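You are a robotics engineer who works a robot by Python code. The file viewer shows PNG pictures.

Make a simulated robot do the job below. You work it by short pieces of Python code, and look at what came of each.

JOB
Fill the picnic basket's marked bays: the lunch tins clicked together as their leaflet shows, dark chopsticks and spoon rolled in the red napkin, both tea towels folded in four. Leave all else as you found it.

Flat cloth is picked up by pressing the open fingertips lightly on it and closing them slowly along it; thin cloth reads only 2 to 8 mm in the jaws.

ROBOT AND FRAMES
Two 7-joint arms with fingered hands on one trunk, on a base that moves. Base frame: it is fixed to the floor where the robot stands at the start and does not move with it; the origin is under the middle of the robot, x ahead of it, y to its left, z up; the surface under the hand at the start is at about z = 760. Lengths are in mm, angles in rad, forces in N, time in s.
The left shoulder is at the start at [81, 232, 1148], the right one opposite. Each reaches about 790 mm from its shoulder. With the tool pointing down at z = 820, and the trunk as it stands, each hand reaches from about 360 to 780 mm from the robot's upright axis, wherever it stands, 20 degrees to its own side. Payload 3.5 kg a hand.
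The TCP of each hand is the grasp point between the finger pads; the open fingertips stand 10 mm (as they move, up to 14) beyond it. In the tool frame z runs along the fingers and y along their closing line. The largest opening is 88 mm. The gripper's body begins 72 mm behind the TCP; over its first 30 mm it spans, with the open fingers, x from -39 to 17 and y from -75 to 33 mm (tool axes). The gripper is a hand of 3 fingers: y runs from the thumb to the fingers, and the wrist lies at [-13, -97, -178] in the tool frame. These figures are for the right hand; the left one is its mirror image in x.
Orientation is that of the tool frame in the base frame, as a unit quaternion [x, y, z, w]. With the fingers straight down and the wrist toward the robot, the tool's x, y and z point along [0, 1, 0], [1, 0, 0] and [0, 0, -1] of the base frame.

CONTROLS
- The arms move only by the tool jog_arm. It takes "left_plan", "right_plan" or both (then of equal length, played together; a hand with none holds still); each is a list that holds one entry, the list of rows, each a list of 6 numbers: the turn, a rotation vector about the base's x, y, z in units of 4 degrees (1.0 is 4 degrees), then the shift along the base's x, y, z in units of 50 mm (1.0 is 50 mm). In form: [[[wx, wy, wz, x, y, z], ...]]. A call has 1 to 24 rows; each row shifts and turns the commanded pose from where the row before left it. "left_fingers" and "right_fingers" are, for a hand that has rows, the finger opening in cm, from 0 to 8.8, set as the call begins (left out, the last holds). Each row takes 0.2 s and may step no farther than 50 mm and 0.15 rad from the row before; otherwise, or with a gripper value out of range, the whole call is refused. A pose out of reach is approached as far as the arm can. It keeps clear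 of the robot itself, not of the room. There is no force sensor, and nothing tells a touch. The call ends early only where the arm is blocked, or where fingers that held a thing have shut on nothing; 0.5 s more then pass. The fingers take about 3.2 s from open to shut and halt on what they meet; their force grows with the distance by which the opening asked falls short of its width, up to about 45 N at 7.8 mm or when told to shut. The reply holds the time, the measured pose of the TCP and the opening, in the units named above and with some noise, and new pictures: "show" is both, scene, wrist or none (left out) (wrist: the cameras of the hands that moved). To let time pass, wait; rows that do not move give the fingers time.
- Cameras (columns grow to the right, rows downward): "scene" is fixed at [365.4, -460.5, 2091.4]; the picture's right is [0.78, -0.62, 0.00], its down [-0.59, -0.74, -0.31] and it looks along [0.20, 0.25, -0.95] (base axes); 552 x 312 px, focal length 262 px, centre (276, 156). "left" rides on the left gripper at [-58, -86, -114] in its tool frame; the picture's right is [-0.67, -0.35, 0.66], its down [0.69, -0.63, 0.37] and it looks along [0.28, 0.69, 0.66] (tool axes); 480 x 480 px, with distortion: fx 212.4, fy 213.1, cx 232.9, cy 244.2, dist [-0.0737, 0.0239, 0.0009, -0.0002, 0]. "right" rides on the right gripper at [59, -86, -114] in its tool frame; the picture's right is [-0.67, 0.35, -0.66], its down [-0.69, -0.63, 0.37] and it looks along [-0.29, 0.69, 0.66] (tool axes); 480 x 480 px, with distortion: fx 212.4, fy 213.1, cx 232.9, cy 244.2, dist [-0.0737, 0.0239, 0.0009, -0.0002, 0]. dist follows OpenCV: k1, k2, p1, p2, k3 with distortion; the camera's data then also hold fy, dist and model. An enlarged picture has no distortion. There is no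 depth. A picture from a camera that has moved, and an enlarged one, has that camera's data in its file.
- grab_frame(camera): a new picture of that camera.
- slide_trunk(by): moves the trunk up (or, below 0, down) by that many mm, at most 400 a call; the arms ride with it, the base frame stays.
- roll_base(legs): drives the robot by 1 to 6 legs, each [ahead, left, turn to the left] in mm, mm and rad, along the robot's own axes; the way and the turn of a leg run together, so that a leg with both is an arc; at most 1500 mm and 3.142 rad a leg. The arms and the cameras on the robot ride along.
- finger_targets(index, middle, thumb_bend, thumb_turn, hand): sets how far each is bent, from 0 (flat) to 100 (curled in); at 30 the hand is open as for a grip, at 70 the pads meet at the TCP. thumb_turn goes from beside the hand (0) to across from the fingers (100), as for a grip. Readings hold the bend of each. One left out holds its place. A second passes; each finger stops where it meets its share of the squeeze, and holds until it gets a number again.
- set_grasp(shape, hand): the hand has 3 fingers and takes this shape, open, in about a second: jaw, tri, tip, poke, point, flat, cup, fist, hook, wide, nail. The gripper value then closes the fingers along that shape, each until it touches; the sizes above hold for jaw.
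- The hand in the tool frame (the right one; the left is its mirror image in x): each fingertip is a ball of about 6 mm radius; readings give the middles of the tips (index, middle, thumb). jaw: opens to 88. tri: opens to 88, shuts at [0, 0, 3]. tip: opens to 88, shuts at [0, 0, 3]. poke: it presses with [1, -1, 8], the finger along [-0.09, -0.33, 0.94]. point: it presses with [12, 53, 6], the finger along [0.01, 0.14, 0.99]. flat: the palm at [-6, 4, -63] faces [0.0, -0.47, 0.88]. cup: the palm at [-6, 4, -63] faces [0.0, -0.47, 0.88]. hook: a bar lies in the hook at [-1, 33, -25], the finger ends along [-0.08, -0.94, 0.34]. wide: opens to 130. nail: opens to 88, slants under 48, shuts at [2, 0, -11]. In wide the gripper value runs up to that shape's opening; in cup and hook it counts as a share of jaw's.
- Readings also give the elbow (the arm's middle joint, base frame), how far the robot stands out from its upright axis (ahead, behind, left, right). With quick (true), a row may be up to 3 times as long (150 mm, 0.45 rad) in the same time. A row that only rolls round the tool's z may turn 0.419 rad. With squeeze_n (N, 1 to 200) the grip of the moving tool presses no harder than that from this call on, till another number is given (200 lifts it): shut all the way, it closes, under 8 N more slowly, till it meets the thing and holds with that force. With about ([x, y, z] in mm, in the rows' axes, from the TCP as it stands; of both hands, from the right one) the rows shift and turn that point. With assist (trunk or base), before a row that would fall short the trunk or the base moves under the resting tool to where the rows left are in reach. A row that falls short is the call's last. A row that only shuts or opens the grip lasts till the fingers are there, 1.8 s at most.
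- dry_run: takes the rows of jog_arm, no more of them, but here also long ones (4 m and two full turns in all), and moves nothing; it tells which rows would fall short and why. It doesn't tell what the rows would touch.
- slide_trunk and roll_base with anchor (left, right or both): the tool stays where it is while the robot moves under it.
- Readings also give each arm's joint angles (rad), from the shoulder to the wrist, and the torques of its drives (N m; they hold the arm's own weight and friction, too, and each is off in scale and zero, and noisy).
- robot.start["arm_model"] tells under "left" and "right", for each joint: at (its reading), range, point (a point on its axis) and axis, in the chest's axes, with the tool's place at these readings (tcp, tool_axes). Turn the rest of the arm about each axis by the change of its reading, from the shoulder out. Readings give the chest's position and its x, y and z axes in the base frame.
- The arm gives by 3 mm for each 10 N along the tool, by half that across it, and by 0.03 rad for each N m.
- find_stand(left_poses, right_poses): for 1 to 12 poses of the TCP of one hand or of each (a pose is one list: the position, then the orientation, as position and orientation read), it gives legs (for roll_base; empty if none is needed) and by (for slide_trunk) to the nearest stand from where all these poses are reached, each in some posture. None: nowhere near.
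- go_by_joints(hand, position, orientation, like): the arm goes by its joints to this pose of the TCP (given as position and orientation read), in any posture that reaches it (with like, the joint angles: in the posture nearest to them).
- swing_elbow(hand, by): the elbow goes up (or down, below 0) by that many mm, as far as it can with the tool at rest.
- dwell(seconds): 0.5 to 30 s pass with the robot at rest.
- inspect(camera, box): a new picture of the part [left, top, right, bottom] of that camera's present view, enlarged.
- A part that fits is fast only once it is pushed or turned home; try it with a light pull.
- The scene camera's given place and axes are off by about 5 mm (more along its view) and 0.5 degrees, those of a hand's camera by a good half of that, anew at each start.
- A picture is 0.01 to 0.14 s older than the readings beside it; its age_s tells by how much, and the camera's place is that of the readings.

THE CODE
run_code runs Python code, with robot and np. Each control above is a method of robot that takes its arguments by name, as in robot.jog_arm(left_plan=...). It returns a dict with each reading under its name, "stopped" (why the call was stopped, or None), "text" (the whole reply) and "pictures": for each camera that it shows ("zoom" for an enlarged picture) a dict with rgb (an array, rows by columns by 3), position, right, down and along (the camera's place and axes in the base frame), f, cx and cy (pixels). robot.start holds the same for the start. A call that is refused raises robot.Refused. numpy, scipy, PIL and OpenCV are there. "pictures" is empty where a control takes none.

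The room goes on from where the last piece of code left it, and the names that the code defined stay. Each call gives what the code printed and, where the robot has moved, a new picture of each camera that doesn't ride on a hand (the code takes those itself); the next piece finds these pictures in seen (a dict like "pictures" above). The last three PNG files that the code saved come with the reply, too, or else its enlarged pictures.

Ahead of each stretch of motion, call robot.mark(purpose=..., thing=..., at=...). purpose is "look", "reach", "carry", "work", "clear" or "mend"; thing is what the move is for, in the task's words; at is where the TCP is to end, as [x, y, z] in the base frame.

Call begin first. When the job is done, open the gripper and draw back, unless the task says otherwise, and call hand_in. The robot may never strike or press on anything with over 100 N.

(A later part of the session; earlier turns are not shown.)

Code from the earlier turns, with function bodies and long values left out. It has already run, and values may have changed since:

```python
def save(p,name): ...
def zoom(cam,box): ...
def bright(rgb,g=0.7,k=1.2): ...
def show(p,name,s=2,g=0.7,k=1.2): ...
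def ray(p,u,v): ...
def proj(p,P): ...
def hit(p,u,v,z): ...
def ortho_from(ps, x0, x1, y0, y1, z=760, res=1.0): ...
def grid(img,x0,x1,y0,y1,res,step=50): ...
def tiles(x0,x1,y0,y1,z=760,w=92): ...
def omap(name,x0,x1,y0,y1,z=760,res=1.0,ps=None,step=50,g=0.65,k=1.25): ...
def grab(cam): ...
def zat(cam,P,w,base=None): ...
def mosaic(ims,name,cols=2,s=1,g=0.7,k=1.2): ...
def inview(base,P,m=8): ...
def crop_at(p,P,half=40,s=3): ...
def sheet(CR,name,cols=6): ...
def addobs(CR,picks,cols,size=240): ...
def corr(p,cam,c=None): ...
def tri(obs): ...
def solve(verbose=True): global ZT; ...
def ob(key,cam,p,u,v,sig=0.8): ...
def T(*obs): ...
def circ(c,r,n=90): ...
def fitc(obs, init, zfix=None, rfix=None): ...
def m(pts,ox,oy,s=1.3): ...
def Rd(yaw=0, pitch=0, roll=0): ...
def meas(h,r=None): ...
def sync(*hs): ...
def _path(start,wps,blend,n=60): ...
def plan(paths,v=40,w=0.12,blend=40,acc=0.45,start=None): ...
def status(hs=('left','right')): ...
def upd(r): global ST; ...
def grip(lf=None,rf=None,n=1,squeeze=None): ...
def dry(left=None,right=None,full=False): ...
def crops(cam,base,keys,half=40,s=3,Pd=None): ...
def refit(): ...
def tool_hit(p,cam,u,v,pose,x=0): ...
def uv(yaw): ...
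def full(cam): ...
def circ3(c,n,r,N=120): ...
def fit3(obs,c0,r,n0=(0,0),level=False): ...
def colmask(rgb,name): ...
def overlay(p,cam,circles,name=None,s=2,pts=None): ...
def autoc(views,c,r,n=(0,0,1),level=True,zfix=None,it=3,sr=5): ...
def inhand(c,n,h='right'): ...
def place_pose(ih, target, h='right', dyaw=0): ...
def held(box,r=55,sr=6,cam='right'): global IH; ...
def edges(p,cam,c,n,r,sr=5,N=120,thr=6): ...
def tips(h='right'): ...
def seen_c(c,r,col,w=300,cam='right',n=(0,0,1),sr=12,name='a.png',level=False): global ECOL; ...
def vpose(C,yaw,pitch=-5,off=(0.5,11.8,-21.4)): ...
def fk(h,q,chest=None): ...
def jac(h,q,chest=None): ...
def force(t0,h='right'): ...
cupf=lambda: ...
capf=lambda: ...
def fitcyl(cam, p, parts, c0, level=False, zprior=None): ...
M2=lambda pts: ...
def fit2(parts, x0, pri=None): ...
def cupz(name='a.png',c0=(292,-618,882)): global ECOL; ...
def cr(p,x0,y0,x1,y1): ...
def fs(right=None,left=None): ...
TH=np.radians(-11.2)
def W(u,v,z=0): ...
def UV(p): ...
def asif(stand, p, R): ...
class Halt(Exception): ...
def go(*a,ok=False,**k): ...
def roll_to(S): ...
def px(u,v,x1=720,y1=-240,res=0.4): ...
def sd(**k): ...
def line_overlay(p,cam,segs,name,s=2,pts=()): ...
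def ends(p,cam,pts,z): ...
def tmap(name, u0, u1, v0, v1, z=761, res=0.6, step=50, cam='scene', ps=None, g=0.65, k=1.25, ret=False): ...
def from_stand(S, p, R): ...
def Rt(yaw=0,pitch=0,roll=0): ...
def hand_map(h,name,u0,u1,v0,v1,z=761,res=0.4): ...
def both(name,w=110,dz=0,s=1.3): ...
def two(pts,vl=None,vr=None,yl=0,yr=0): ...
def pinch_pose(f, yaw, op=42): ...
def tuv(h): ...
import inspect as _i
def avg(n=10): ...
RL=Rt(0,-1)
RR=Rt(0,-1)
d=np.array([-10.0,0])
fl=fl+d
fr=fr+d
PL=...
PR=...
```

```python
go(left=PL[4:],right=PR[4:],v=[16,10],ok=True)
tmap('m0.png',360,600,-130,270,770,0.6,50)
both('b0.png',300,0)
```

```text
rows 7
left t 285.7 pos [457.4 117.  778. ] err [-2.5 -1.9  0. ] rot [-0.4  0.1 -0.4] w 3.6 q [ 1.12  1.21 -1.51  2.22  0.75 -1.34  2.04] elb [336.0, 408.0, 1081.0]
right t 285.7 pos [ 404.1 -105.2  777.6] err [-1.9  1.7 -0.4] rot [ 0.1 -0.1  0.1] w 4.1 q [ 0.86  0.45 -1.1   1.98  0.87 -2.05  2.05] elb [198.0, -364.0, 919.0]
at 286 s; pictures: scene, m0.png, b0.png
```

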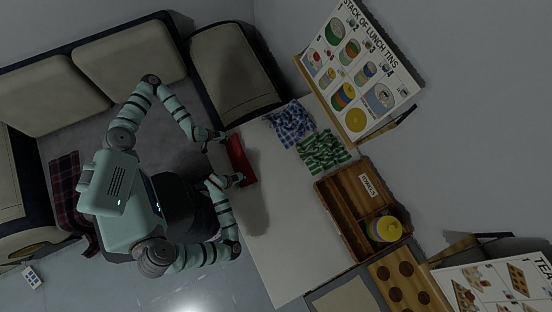

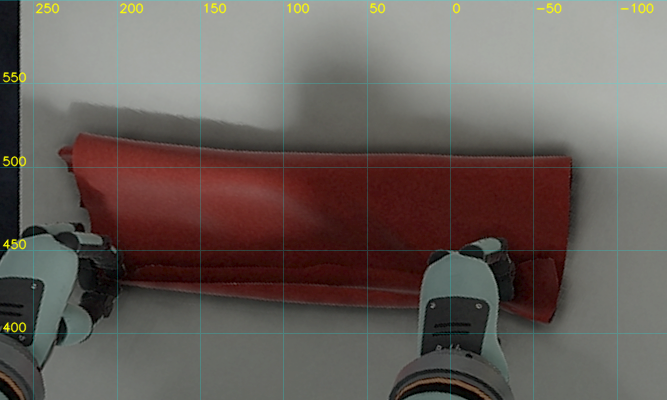

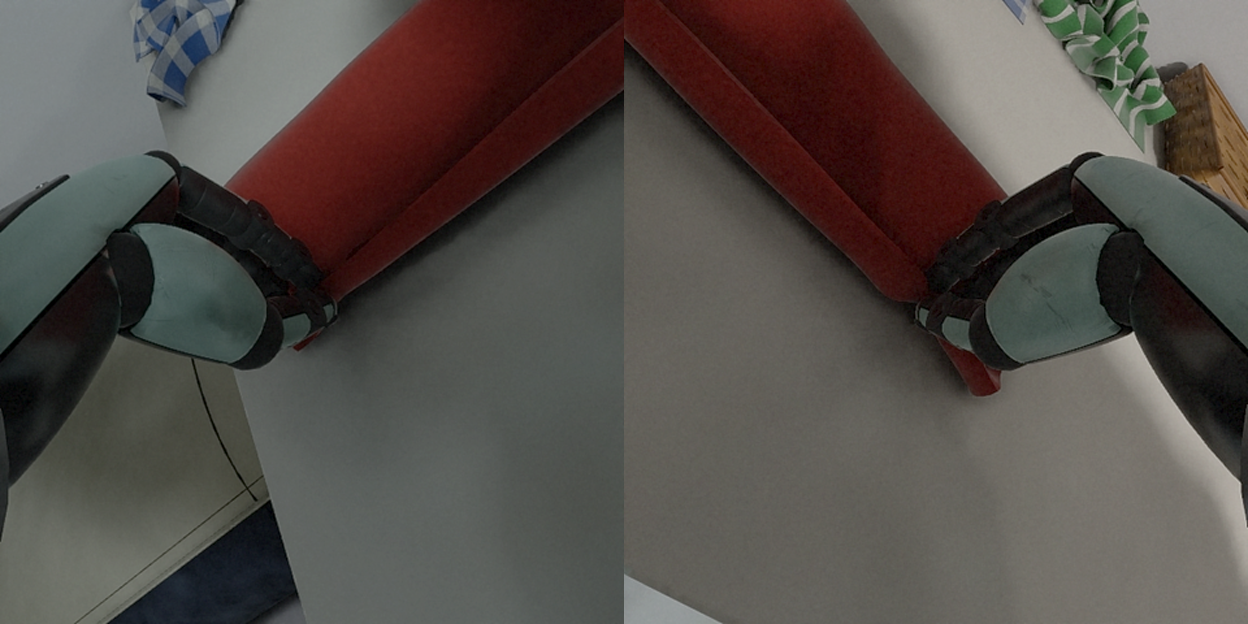

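```python
robot.mark(purpose='clear',thing='red napkin: let go of the tail',at=W(392,-26,810).tolist())
go(left=[(W(404,206,777),Rt(0,-1)),(W(396,206,790),Rt(0,-4)),(W(400,215,830),Rt(0,-8))],right=[(W(395,-26,777),Rt(0,-1)),(W(387,-26,790),Rt(0,-4)),(W(400,-10,830),Rt(0,-8))],lf=26,rf=26,v=[5,8,20],squeeze=20,ok=True)
tmap('m0.png',360,600,-130,270,770,0.5,50)
both('b0.png',400,0)
```

```text
rows 10
left t 289.1 pos [434.  133.9 828.6] err [-0.1  0.7 -1.4] rot [0.1 0.1 0.1] w 26.3 q [ 1.24  1.34 -1.47  2.34  1.09 -1.37  1.93] elb [327.0, 424.0, 1126.0]
right t 289.1 pos [388.9 -88.5 827.9] err [-1.5 -1.  -2.1] rot [-0.1 -0.2  0.1] w 28.1 q [ 0.88  0.35 -0.93  2.03  1.26 -2.42  2.18] elb [211.0, -336.0, 918.0]
at 289 s; pictures: scene, m0.png, b0.png
```

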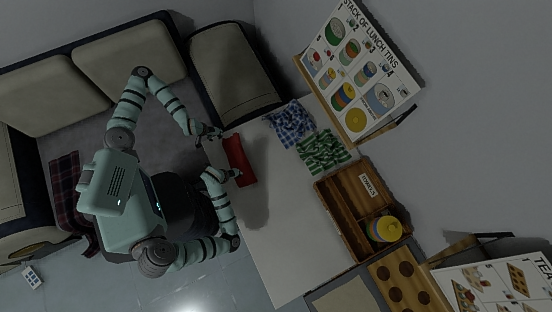

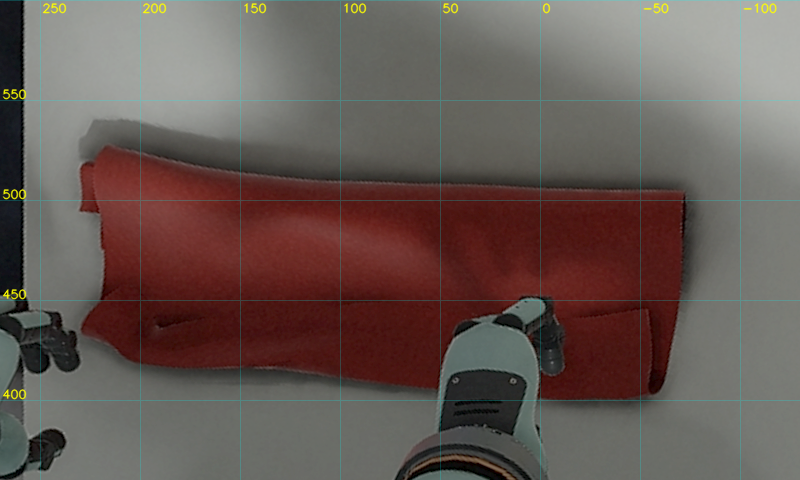

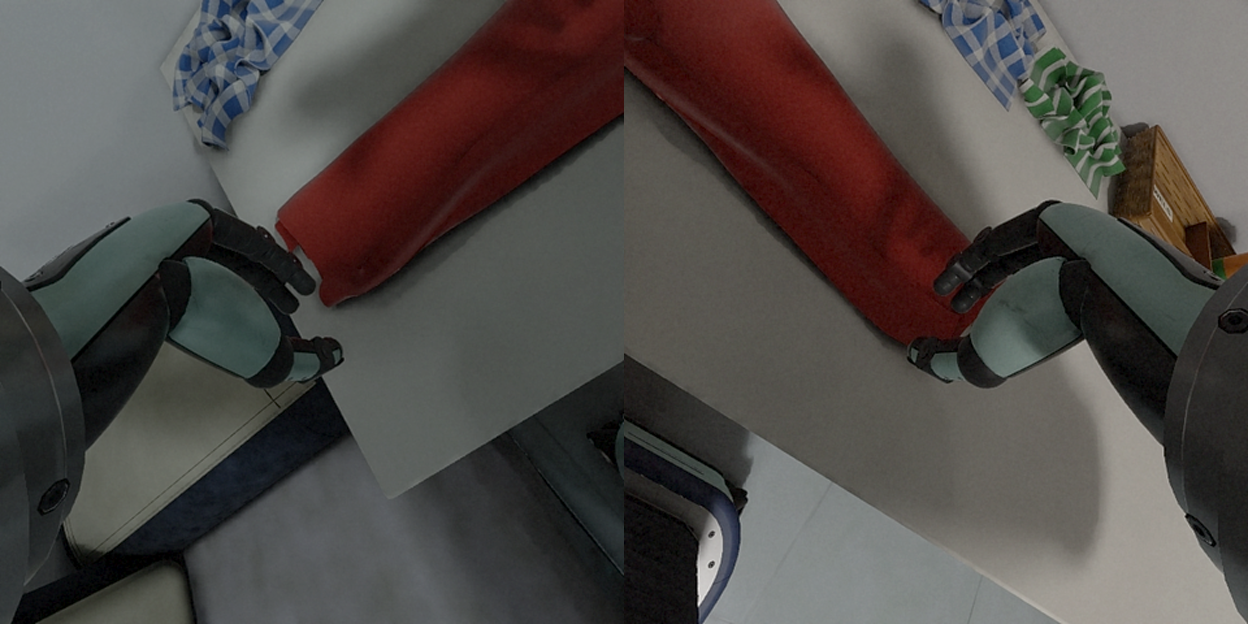

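```python
a=zat('left',W(490,215,770),110); b=zat('right',W(480,20,770),260)
mosaic_ok=True
try:
    print(type(a))
except Exception as e: print(e)
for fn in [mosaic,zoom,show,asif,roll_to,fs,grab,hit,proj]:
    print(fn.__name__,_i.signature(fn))
hand_map('left','hl.png',380,560,60,260,z=772,res=0.3)
hand_map('right','hr.png',380,560,-100,100,z=772,res=0.3)
tmap('m1.png',700,1080,-660,-170,790,0.5,50)
```

```text
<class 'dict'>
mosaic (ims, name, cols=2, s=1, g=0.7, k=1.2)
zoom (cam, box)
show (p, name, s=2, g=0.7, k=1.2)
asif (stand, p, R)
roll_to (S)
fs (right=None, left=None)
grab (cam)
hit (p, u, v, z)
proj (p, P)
at 289 s; pictures: hl.png, hr.png, m1.png
```

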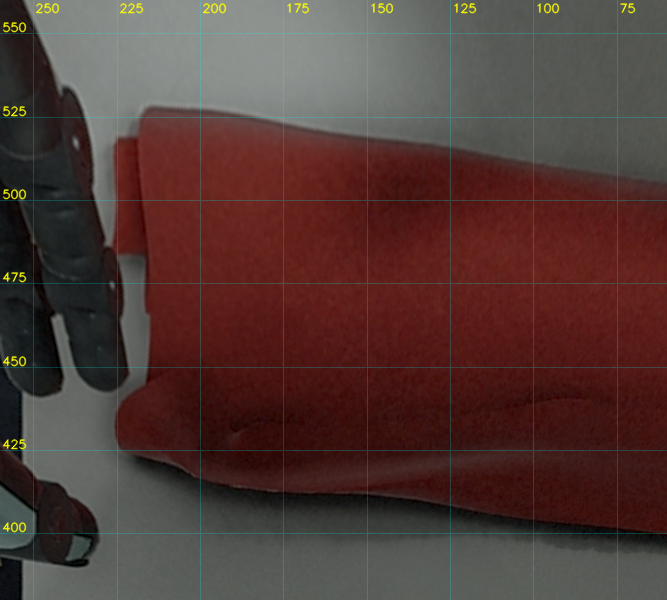

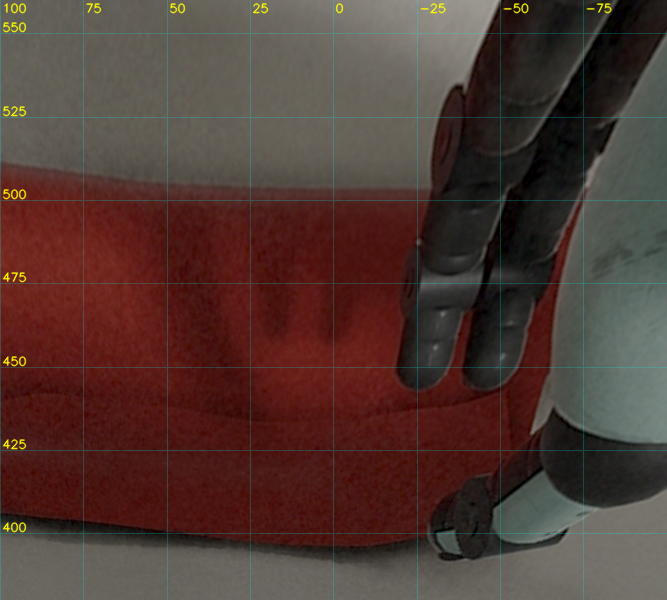

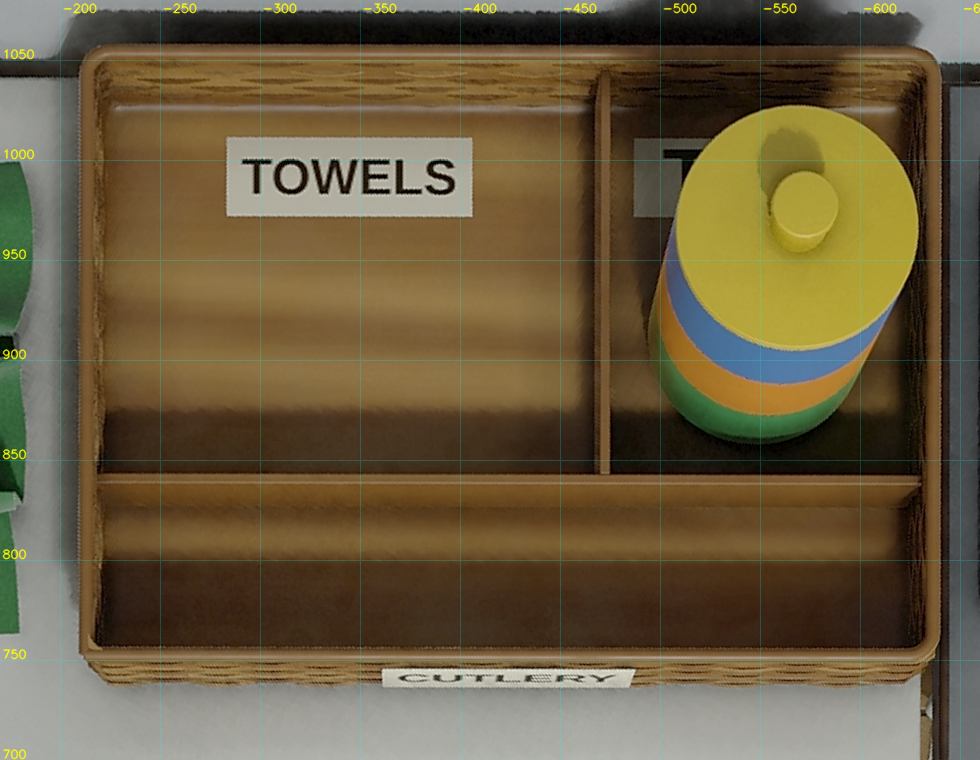

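```python
S4=np.r_[W(90,-402)[:2],TH]
gl=np.array([503.0,170.0]); gr=np.array([488.0,-15.0])
R0=Rt(0,0)
print(sd(left=[(W(*gl,815),R0),(W(*gl,771),R0)],right=[(W(*gr,815),R0),(W(*gr,771),R0)]))
for z in (790,860):
    pl,Rl=asif(S4,W(792,-310,z),R0); pr,Rr=asif(S4,W(792,-495,z),R0)
    print(z,sd(left=[(pl,Rl)],right=[(pr,Rr)]))
pl,Rl=asif(S4,W(830,-310,850),Rt(0,10)); pr,Rr=asif(S4,W(830,-495,850),Rt(0,10))
print(sd(left=[(pl,Rl)],right=[(pr,Rr)]))
robot.mark(purpose='reach',thing='napkin roll',at=W(*gr,771).tolist())
go(left=[(W(gl[0]-15,gl[1]+5,822),Rt(0,-2)),(W(*gl,798),R0)],right=[(W(gr[0]-15,gr[1],822),Rt(0,-2)),(W(*gr,798),R0)],lf=52,rf=52,v=[22,12],squeeze=20,ok=True)
print(tuv('left'),tuv('right'))
hand_map('left','hl.png',400,580,60,260,z=768,res=0.3)
hand_map('right','hr.png',400,580,-100,100,z=768,res=0.3)
```

```text
every row is in reach
790 every row is in reach
860 every row is in reach
every row is in reach
rows 8
left t 291.1 pos [526.1  69.5 796.5] err [-0.3  0.4 -1.5] rot [-0.   0.4  0.1] w 50.5 q [ 1.25  1.05 -1.46  1.97  0.94 -1.3   1.89] elb [370.0, 361.0, 1082.0]
right t 291.1 pos [ 474.7 -110.2  795.8] err [-1.1 -0.7 -2.2] rot [0.  0.2 0.1] w 50.3 q [ 0.96  0.39 -0.98  1.76  0.88 -1.91  1.84] elb [225.0, -347.0, 937.0]
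[(534.1, 166.1, 793.9), (534.2, 180.7, 793.3), (469.1, 169.5, 793.4)] [(519.1, -11.1, 792.6), (518.8, -26.6, 792.7), (454.4, -16.5, 793.7)]
at 291 s; pictures: scene, hl.png, hr.png
```

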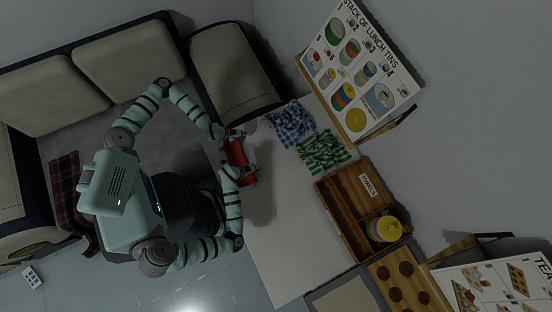

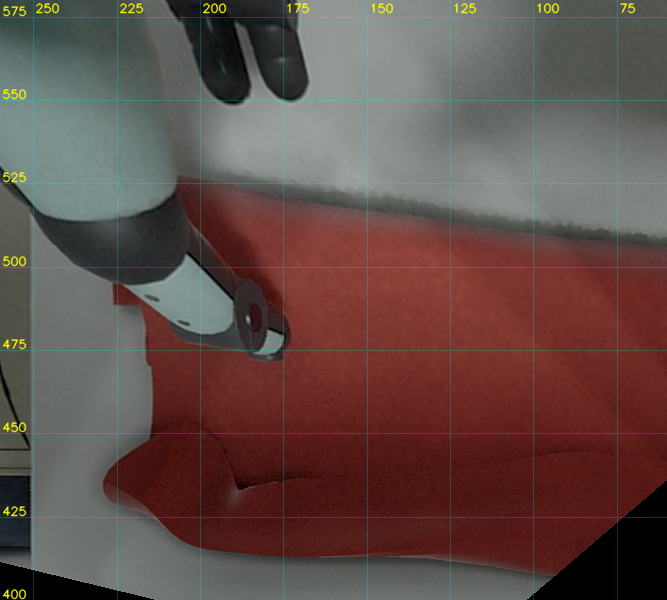

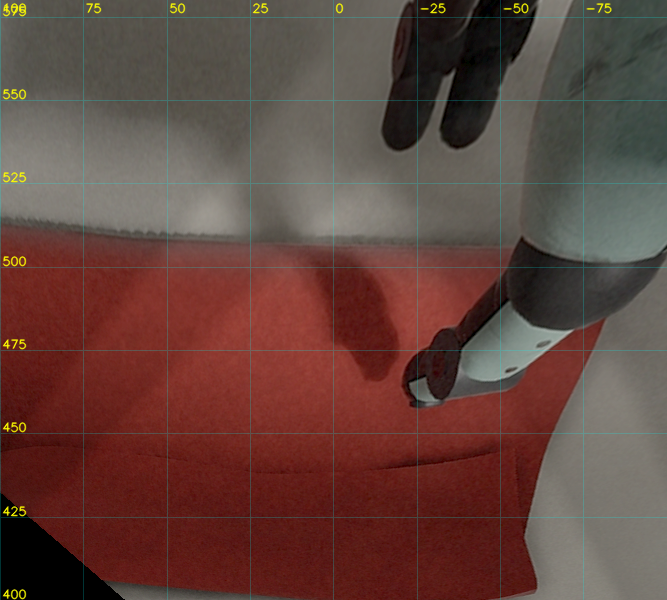

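```python
go(left=[(W(*gl,770),R0)],right=[(W(*gr,771),R0)],v=6,ok=True,quiet=True)
print(tuv('left'),tuv('right'))
d=np.array([-7.0,0])
go(left=[(W(*(gl+d),769.5),R0)],right=[(W(*(gr+d),770.5),R0)],lf=0,rf=0,v=1.0,squeeze=12,ok=True)
print(tuv('left'),tuv('right'))
both('b0.png',200,0)
tmap('m0.png',360,600,-130,270,770,0.5,50)
```

```text
[(533.7, 166.1, 767.4), (533.8, 180.7, 766.8), (468.4, 170.1, 767.7)] [(519.1, -11.3, 766.6), (518.7, -26.9, 766.7), (454.3, -16.7, 767.7)]
rows 8
left t 297.0 pos [519.6  71.  770.1] err [0.  0.6 0.6] rot [-0.1  0.5  0.1] w 3.4 q [ 1.21  1.02 -1.49  1.93  0.86 -1.27  1.92] elb [368.0, 358.0, 1068.0]
right t 297.0 pos [ 468.  -109.1  771.2] err [-0.9 -1.   0.7] rot [ 0.2 -0.   0. ] w 0.8 q [ 0.93  0.39 -1.03  1.73  0.82 -1.83  1.84] elb [219.0, -347.0, 930.0]
[(499.1, 165.2, 766.4), (499.8, 179.5, 766.8), (481.9, 173.1, 768.4)] [(484.2, -10.0, 767.8), (479.6, -25.5, 768.4), (465.1, -17.2, 767.8)]
at 299 s; pictures: scene, b0.png, m0.png
```

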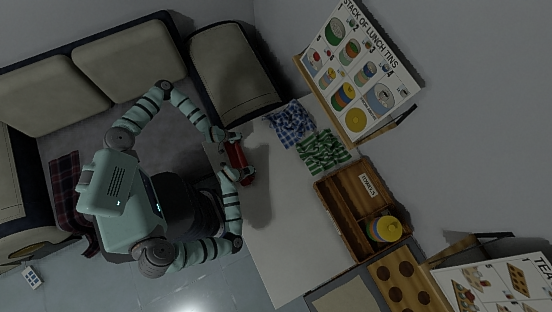

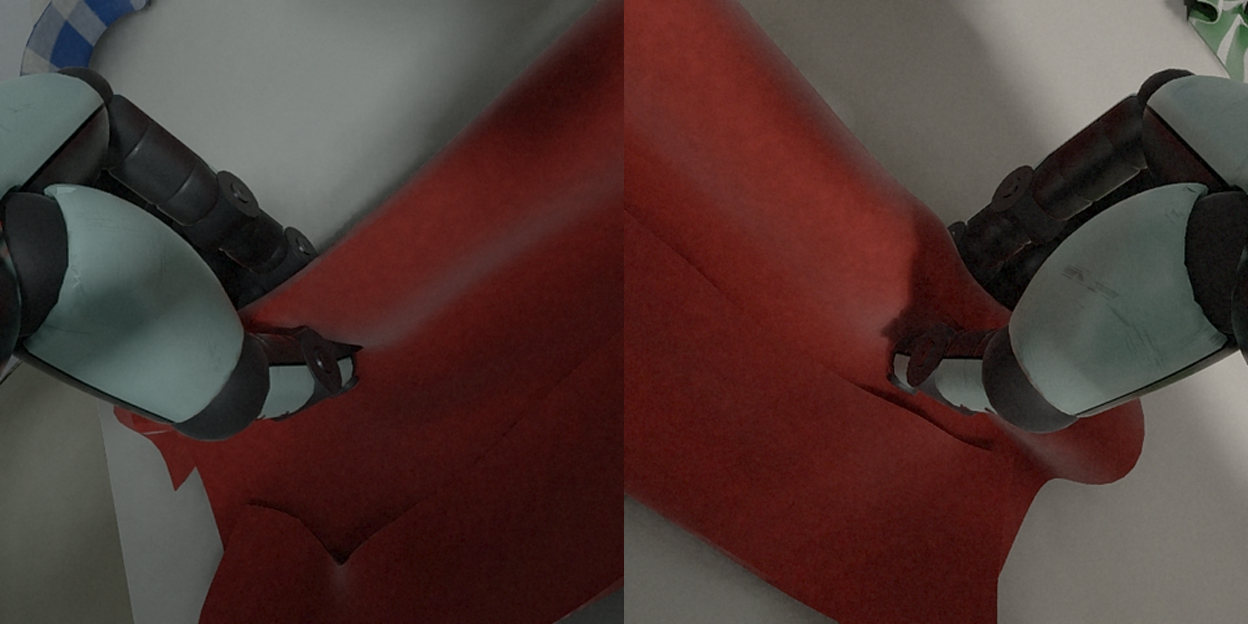

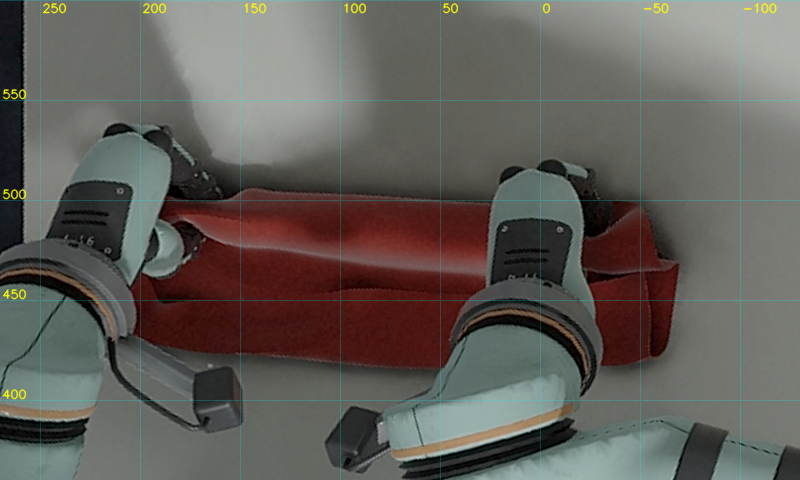

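```python
gl=gl+d; gr=gr+d
robot.mark(purpose='work',thing='napkin roll: lift so the tail hangs',at=W(492,-15,850).tolist())
go(left=[(W(gl[0]-4,gl[1],805),R0)],right=[(W(gr[0]+2,gr[1],805),R0)],v=6,ok=True)
print(tuv('left'),tuv('right'))
both('b0.png',300,0)
tmap('m0.png',360,600,-130,270,790,0.5,50)
```

```text
rows 7
left t 300.9 pos [515.6  72.3 803.5] err [-0.   1.1 -1.5] rot [-0.1  0.5  0.2] w 0.1 q [ 1.26  1.07 -1.46  2.02  0.95 -1.33  1.93] elb [368.0, 367.0, 1087.0]
right t 300.9 pos [ 469.6 -109.7  802.8] err [-1.3 -1.2 -2.2] rot [-0.1  0.1  0.1] w 0.6 q [ 0.95  0.39 -0.97  1.79  0.9  -1.95  1.86] elb [224.0, -347.0, 936.0]
[(492.1, 164.9, 800.9), (493.9, 180.2, 800.6), (480.1, 173.7, 800.5)] [(485.7, -11.3, 798.1), (481.3, -25.8, 800.0), (466.8, -17.6, 799.4)]
at 302 s; pictures: scene, b0.png, m0.png
```

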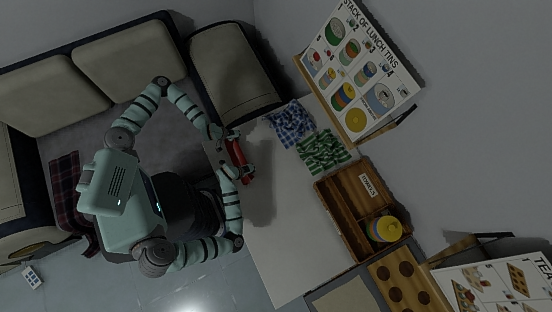

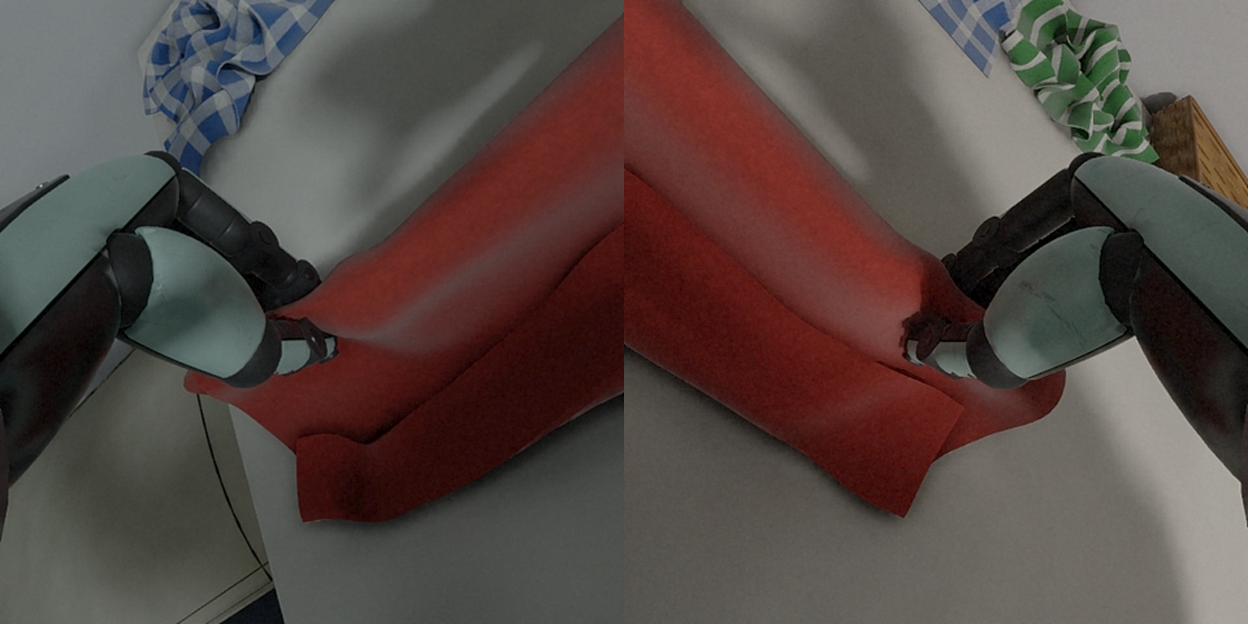

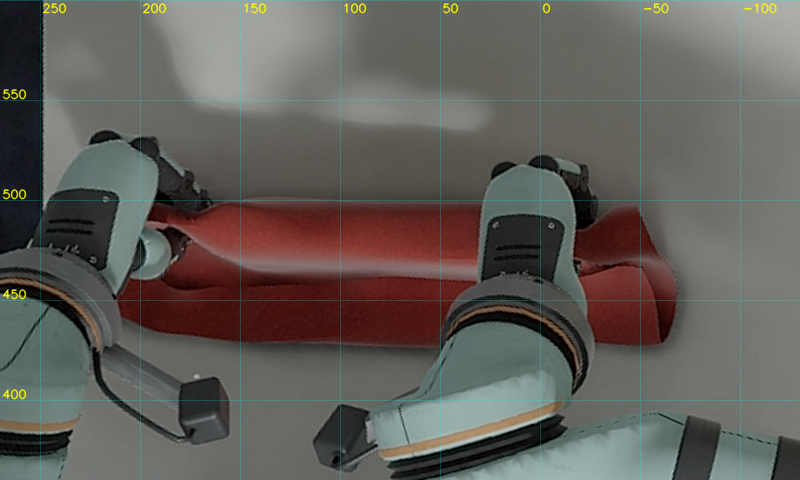

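```python
go(left=[(W(492,170,885),R0)],right=[(W(488,-15,885),R0)],v=12,ok=True)
print(tuv('left'),tuv('right'))
both('b0.png',400,-30)
tmap('m0.png',360,600,-130,270,860,0.5,50)
```

```text
rows 8
left t 304.4 pos [515.1  71.8 883.3] err [-0.5  0.6 -1.7] rot [-0.1  0.5  0.2] w 0.0 q [ 1.4   1.17 -1.39  2.13  1.19 -1.44  1.9 ] elb [366.0, 376.0, 1135.0]
right t 304.4 pos [ 475.1 -110.6  882.9] err [-0.7 -1.1 -2.1] rot [0.  0.2 0.1] w 0.0 q [ 1.05  0.38 -0.84  1.87  1.16 -2.23  1.96] elb [247.0, -341.0, 962.0]
[(491.6, 165.5, 880.2), (492.2, 179.5, 879.2), (479.9, 174.3, 880.6)] [(487.9, -10.7, 879.8), (486.8, -26.8, 879.8), (472.1, -16.7, 879.5)]
at 307 s; pictures: scene, b0.png, m0.png
```

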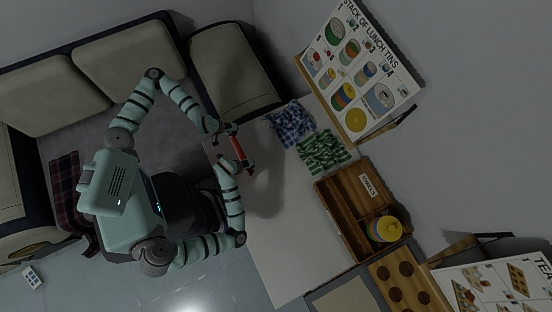

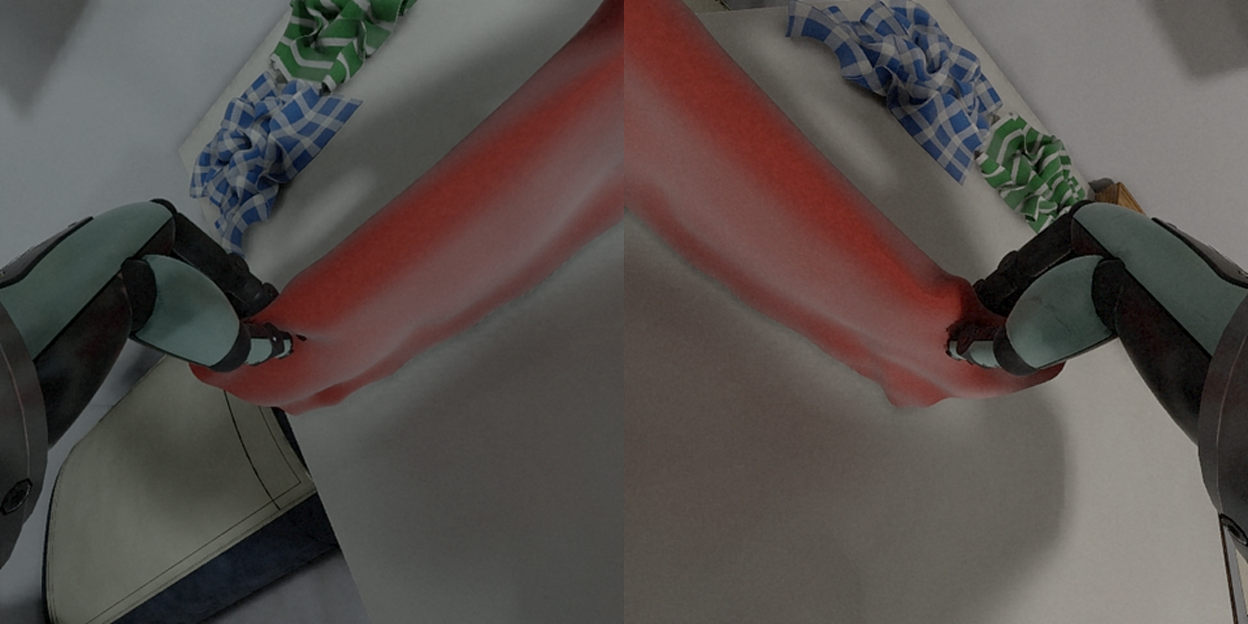

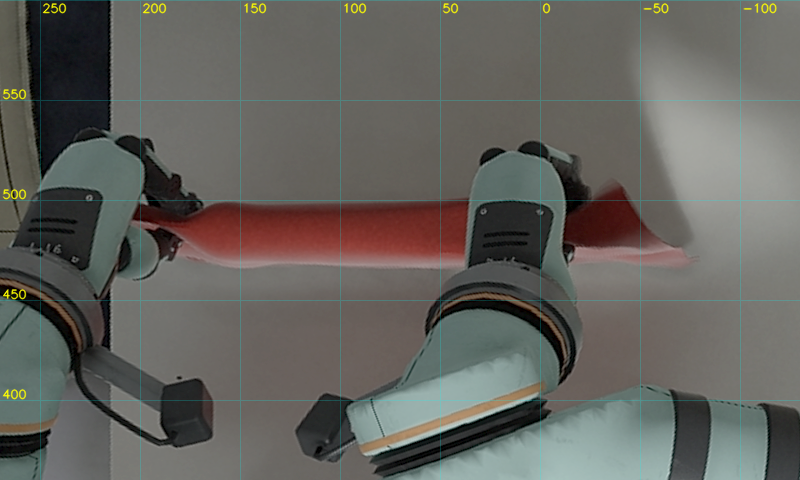

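```python
import cv2
from PIL import Image, ImageDraw
def vmap(h,name,u,v0,v1,z0,z1,res=0.4):
    p=grab(h)
    vs=np.arange(v1,v0,-res); zs=np.arange(z1,z0,-res)
    V,Zz=np.meshgrid(vs,zs)
    o=W(u,0,0); ev=W(u,1,0)-o
    P=o[None,None,:]+V[...,None]*ev+Zz[...,None]*np.array([0,0,1.0])
    uv=np.array(proj(p,P.reshape(-1,3))).reshape(V.shape+(2,)).astype(np.float32)
    im=cv2.remap(p['rgb'],uv[...,0],uv[...,1],cv2.INTER_CUBIC)
    im=np.clip(255*(im/255.)**0.65*1.25,0,255).astype(np.uint8)
    I=Image.fromarray(im); D=ImageDraw.Draw(I)
    for z in range(int(np.ceil(z0/20)*20),int(z1),20):
        y=(z1-z)/res; D.line([(0,y),(I.width,y)],fill=(0,200,200)); D.text((2,y),str(z),fill=(255,255,0))
    for v in range(int(np.ceil(v0/50)*50),int(v1),50):
        x=(v1-v)/res; D.line([(x,0),(x,I.height)],fill=(200,0,200)); D.text((x+2,2),str(v),fill=(255,255,0))
    I.save(name)
try:
    vmap('left','vl.png',476,-90,250,740,920); vmap('right','vr.png',474,-90,250,740,920)
except Exception as e:
    print('ERR',e); print(proj(grab('left'),np.array([W(476,0,800),W(476,0,810)])))
```

```text
at 307 s; pictures: vl.png, vr.png
```

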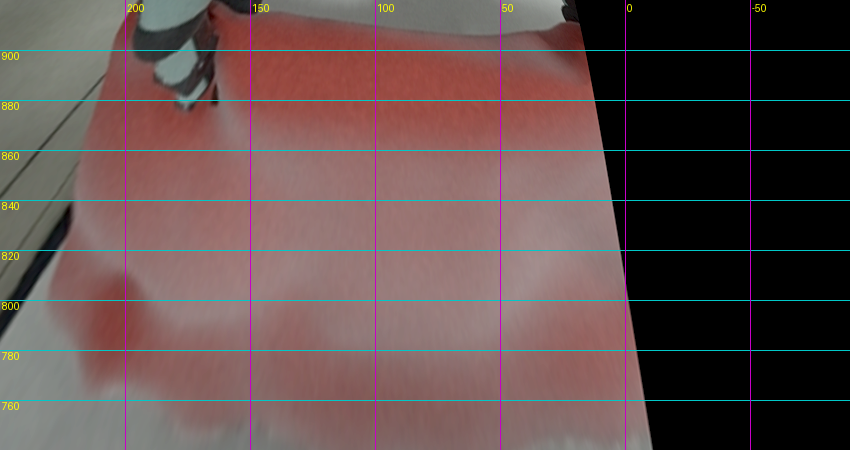

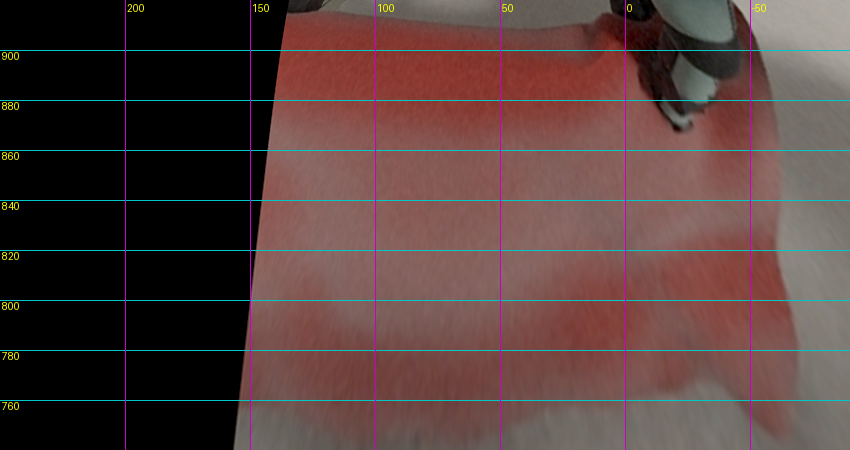

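```python
pts=[(540,890,-4),(556,868,-8),(520,828,-18),(478,793,-28),(456,778,-30)]
kw=dict(left=[(W(u+2,170,z),Rt(0,p)) for u,z,p in pts],right=[(W(u,-15,z),Rt(0,p)) for u,z,p in pts])
print(sd(**kw))
robot.mark(purpose='work',thing='napkin roll: tuck the tail under',at=W(456,-15,778).tolist())
go(**kw,v=[14,10,12,12,8],ok=True)
print(tuv('left'),tuv('right'))
both('b0.png',300,0)
tmap('m0.png',380,620,-130,270,770,0.5,50)
```

```text
every row is in reach
rows 19
left t 311.6 pos [482.7  78.6 777.3] err [ 0.4  0.8 -0.7] rot [ 0.1  0.1 -0. ] w 0.0 q [ 1.34  0.98 -1.48  1.74  1.65 -1.36  1.52] elb [384.0, 335.0, 1091.0]
right t 311.6 pos [ 444.  -104.1  776.5] err [-0.4 -0.8 -1.5] rot [ 0.  -0.   0.1] w 0.0 q [ 1.    0.29 -0.83  1.47  1.44 -2.12  1.76] elb [241.0, -318.0, 943.0]
[(457.2, 165.0, 774.4), (457.3, 180.8, 773.6), (446.8, 174.0, 780.0)] [(454.1, -11.6, 775.2), (454.1, -25.1, 773.9), (442.2, -16.6, 780.5)]
at 313 s; pictures: scene, b0.png, m0.png
```

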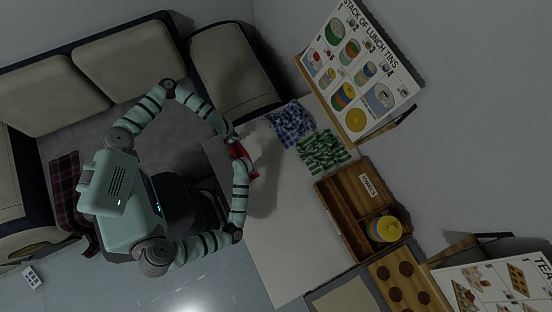

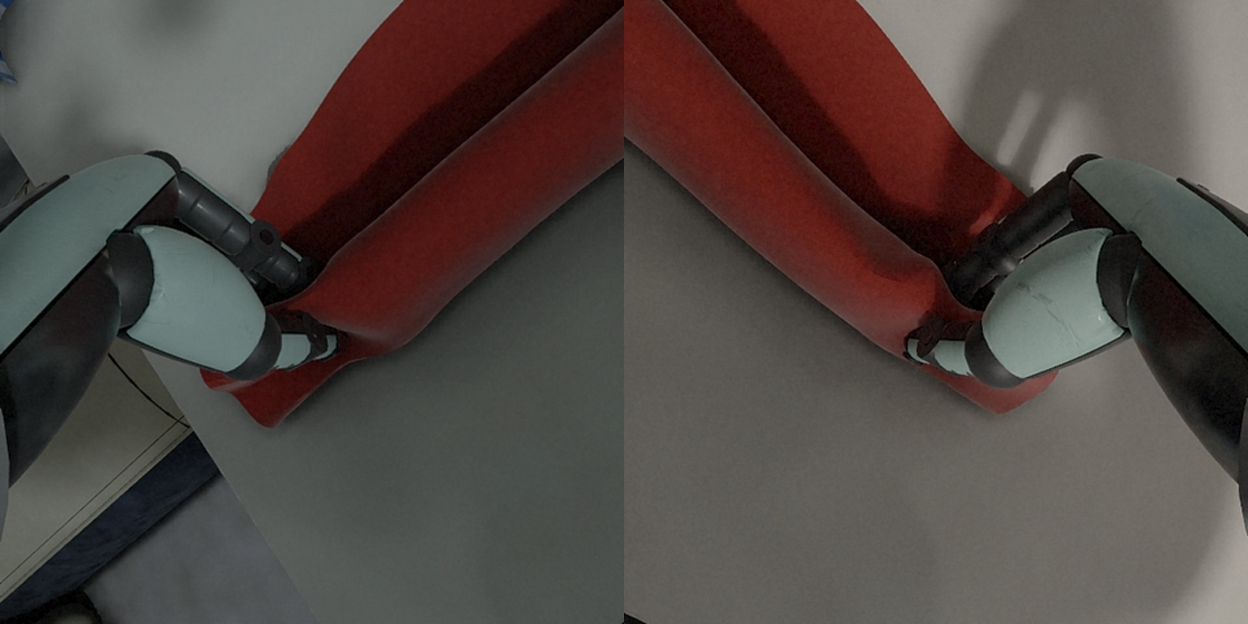

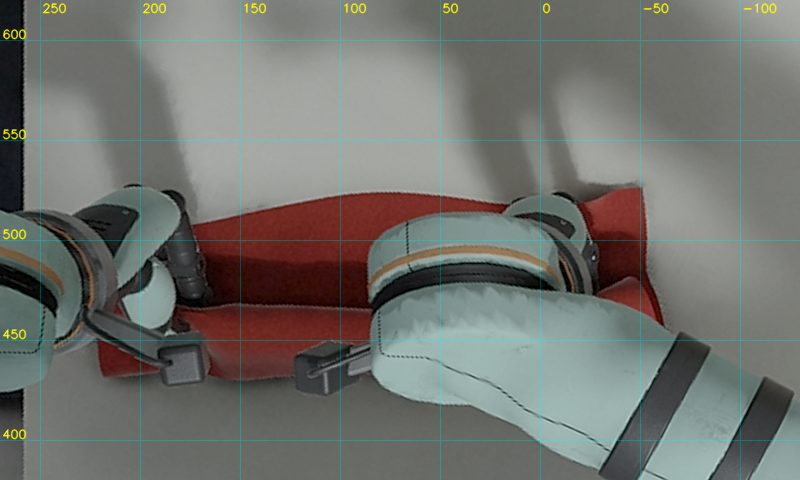

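```python
robot.mark(purpose='reach',thing='napkin roll, near side',at=W(438,-15,806).tolist())
pts=[(456,784,-30),(460,800,-22),(452,812,-5),(440,806,12)]
kw=dict(left=[(W(u+2,170,z),Rt(0,p)) for u,z,p in pts],right=[(W(u,-15,z),Rt(0,p)) for u,z,p in pts])
print(sd(**kw))
print(sd(left=[(W(436,170,772),Rt(0,12))],right=[(W(434,-15,772),Rt(0,12))]))
go(**kw,lf=34,rf=34,v=[1.2,6,10,10],squeeze=20,ok=True)
print(tuv('left'),tuv('right'))
both('b0.png',300,0)
tmap('m0.png',380,620,-130,270,775,0.5,50)
```

```text
every row is in reach
every row is in reach
rows 15
left t 315.9 pos [466.2  81.7 804.5] err [-0.4  0.8 -1.5] rot [-0.2  0.4 -0.1] w 34.9 q [ 1.12  1.11 -1.5   2.27  0.6  -1.57  2.23] elb [347.0, 389.0, 1063.0]
right t 315.9 pos [427.6 -99.7 804.4] err [-1.1  0.5 -1.6] rot [ 0.2 -0.1  0. ] w 35.0 q [ 0.87  0.42 -1.12  2.    0.65 -2.05  2.05] elb [200.0, -356.0, 917.0]
[(464.8, 165.3, 806.2), (464.5, 180.3, 805.8), (418.0, 171.3, 798.0)] [(461.7, -9.6, 806.7), (462.3, -23.0, 806.6), (415.4, -14.4, 797.7)]
at 316 s; pictures: scene, b0.png, m0.png
```

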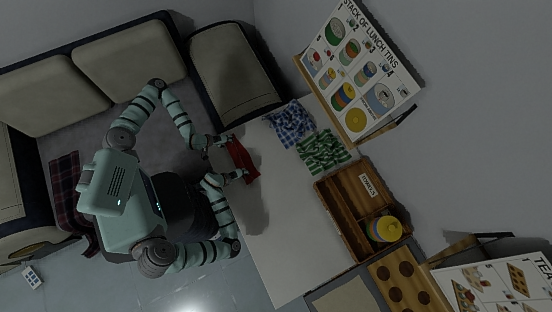

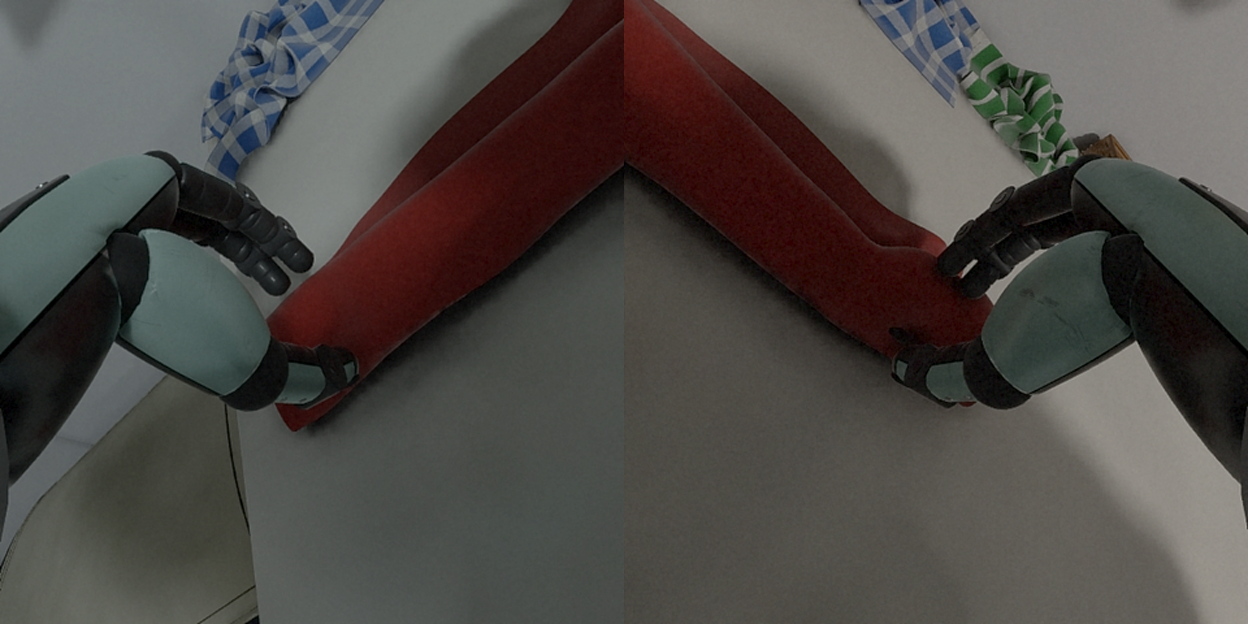

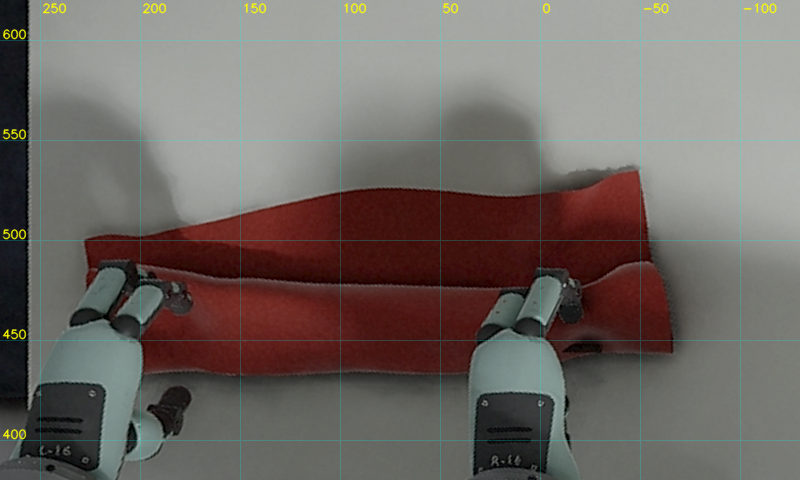

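```python
a=zat('right',W(446,-20,782),70); b=zat('scene',W(450,-25,782),24)
c=zat('left',W(446,-20,782),120); d_=zat('left',W(450,205,775),110)
mosaic([a,b,c,d_],'z.png',cols=2,s=1.3,g=0.6,k=1.3)
```

```text
at 316 s; pictures: z.png
```

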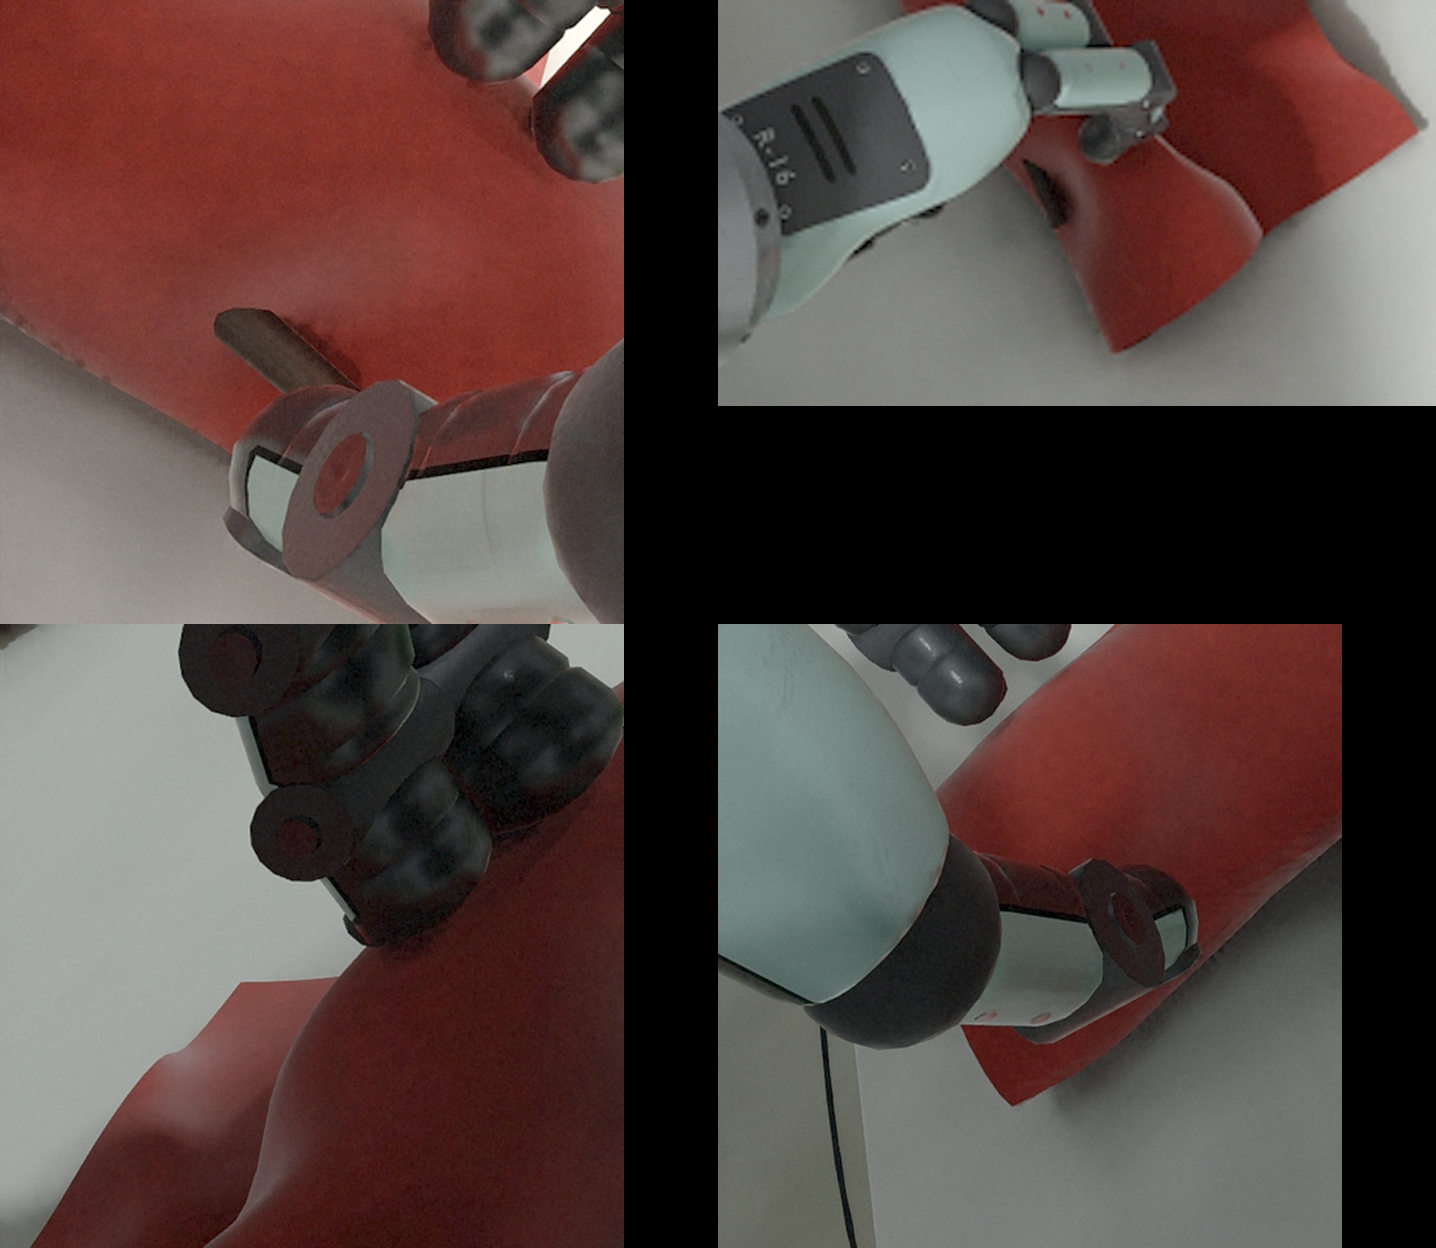

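```python
gl=np.array([446.0,204.0]); gr=np.array([457.0,-48.0]); R6=Rt(0,6)
robot.mark(purpose='reach',thing='napkin roll, its two ends',at=W(*gr,772).tolist())
kw=dict(left=[(W(*gl,803),R6),(W(*gl,771),R6)],right=[(W(*gr,803),R6),(W(*gr,772),R6)])
print(sd(**kw))
go(**kw,lf=27,rf=27,v=[10,6],squeeze=12,ok=True)
print(tuv('left'),tuv('right'))
both('b0.png',160,0)
```

```text
every row is in reach
rows 9
left t 318.3 pos [476.  113.9 772.2] err [-1.1  0.4  1.2] rot [-0.2 -0.   0. ] w 26.2 q [ 1.1   1.17 -1.54  2.17  0.59 -1.33  2.12] elb [338.0, 403.0, 1072.0]
right t 318.3 pos [ 437.6 -136.3  772.1] err [-1.4 -0.4  0.1] rot [-0.2 -0.3 -0. ] w 26.7 q [ 0.87  0.52 -1.11  1.92  0.69 -1.84  1.95] elb [195.0, -384.0, 929.0]
[(464.6, 199.2, 770.4), (464.1, 213.6, 771.3), (426.4, 203.5, 766.7)] [(474.5, -43.7, 770.4), (476.4, -57.8, 770.9), (436.5, -47.7, 768.2)]
at 318 s; pictures: scene, b0.png
```

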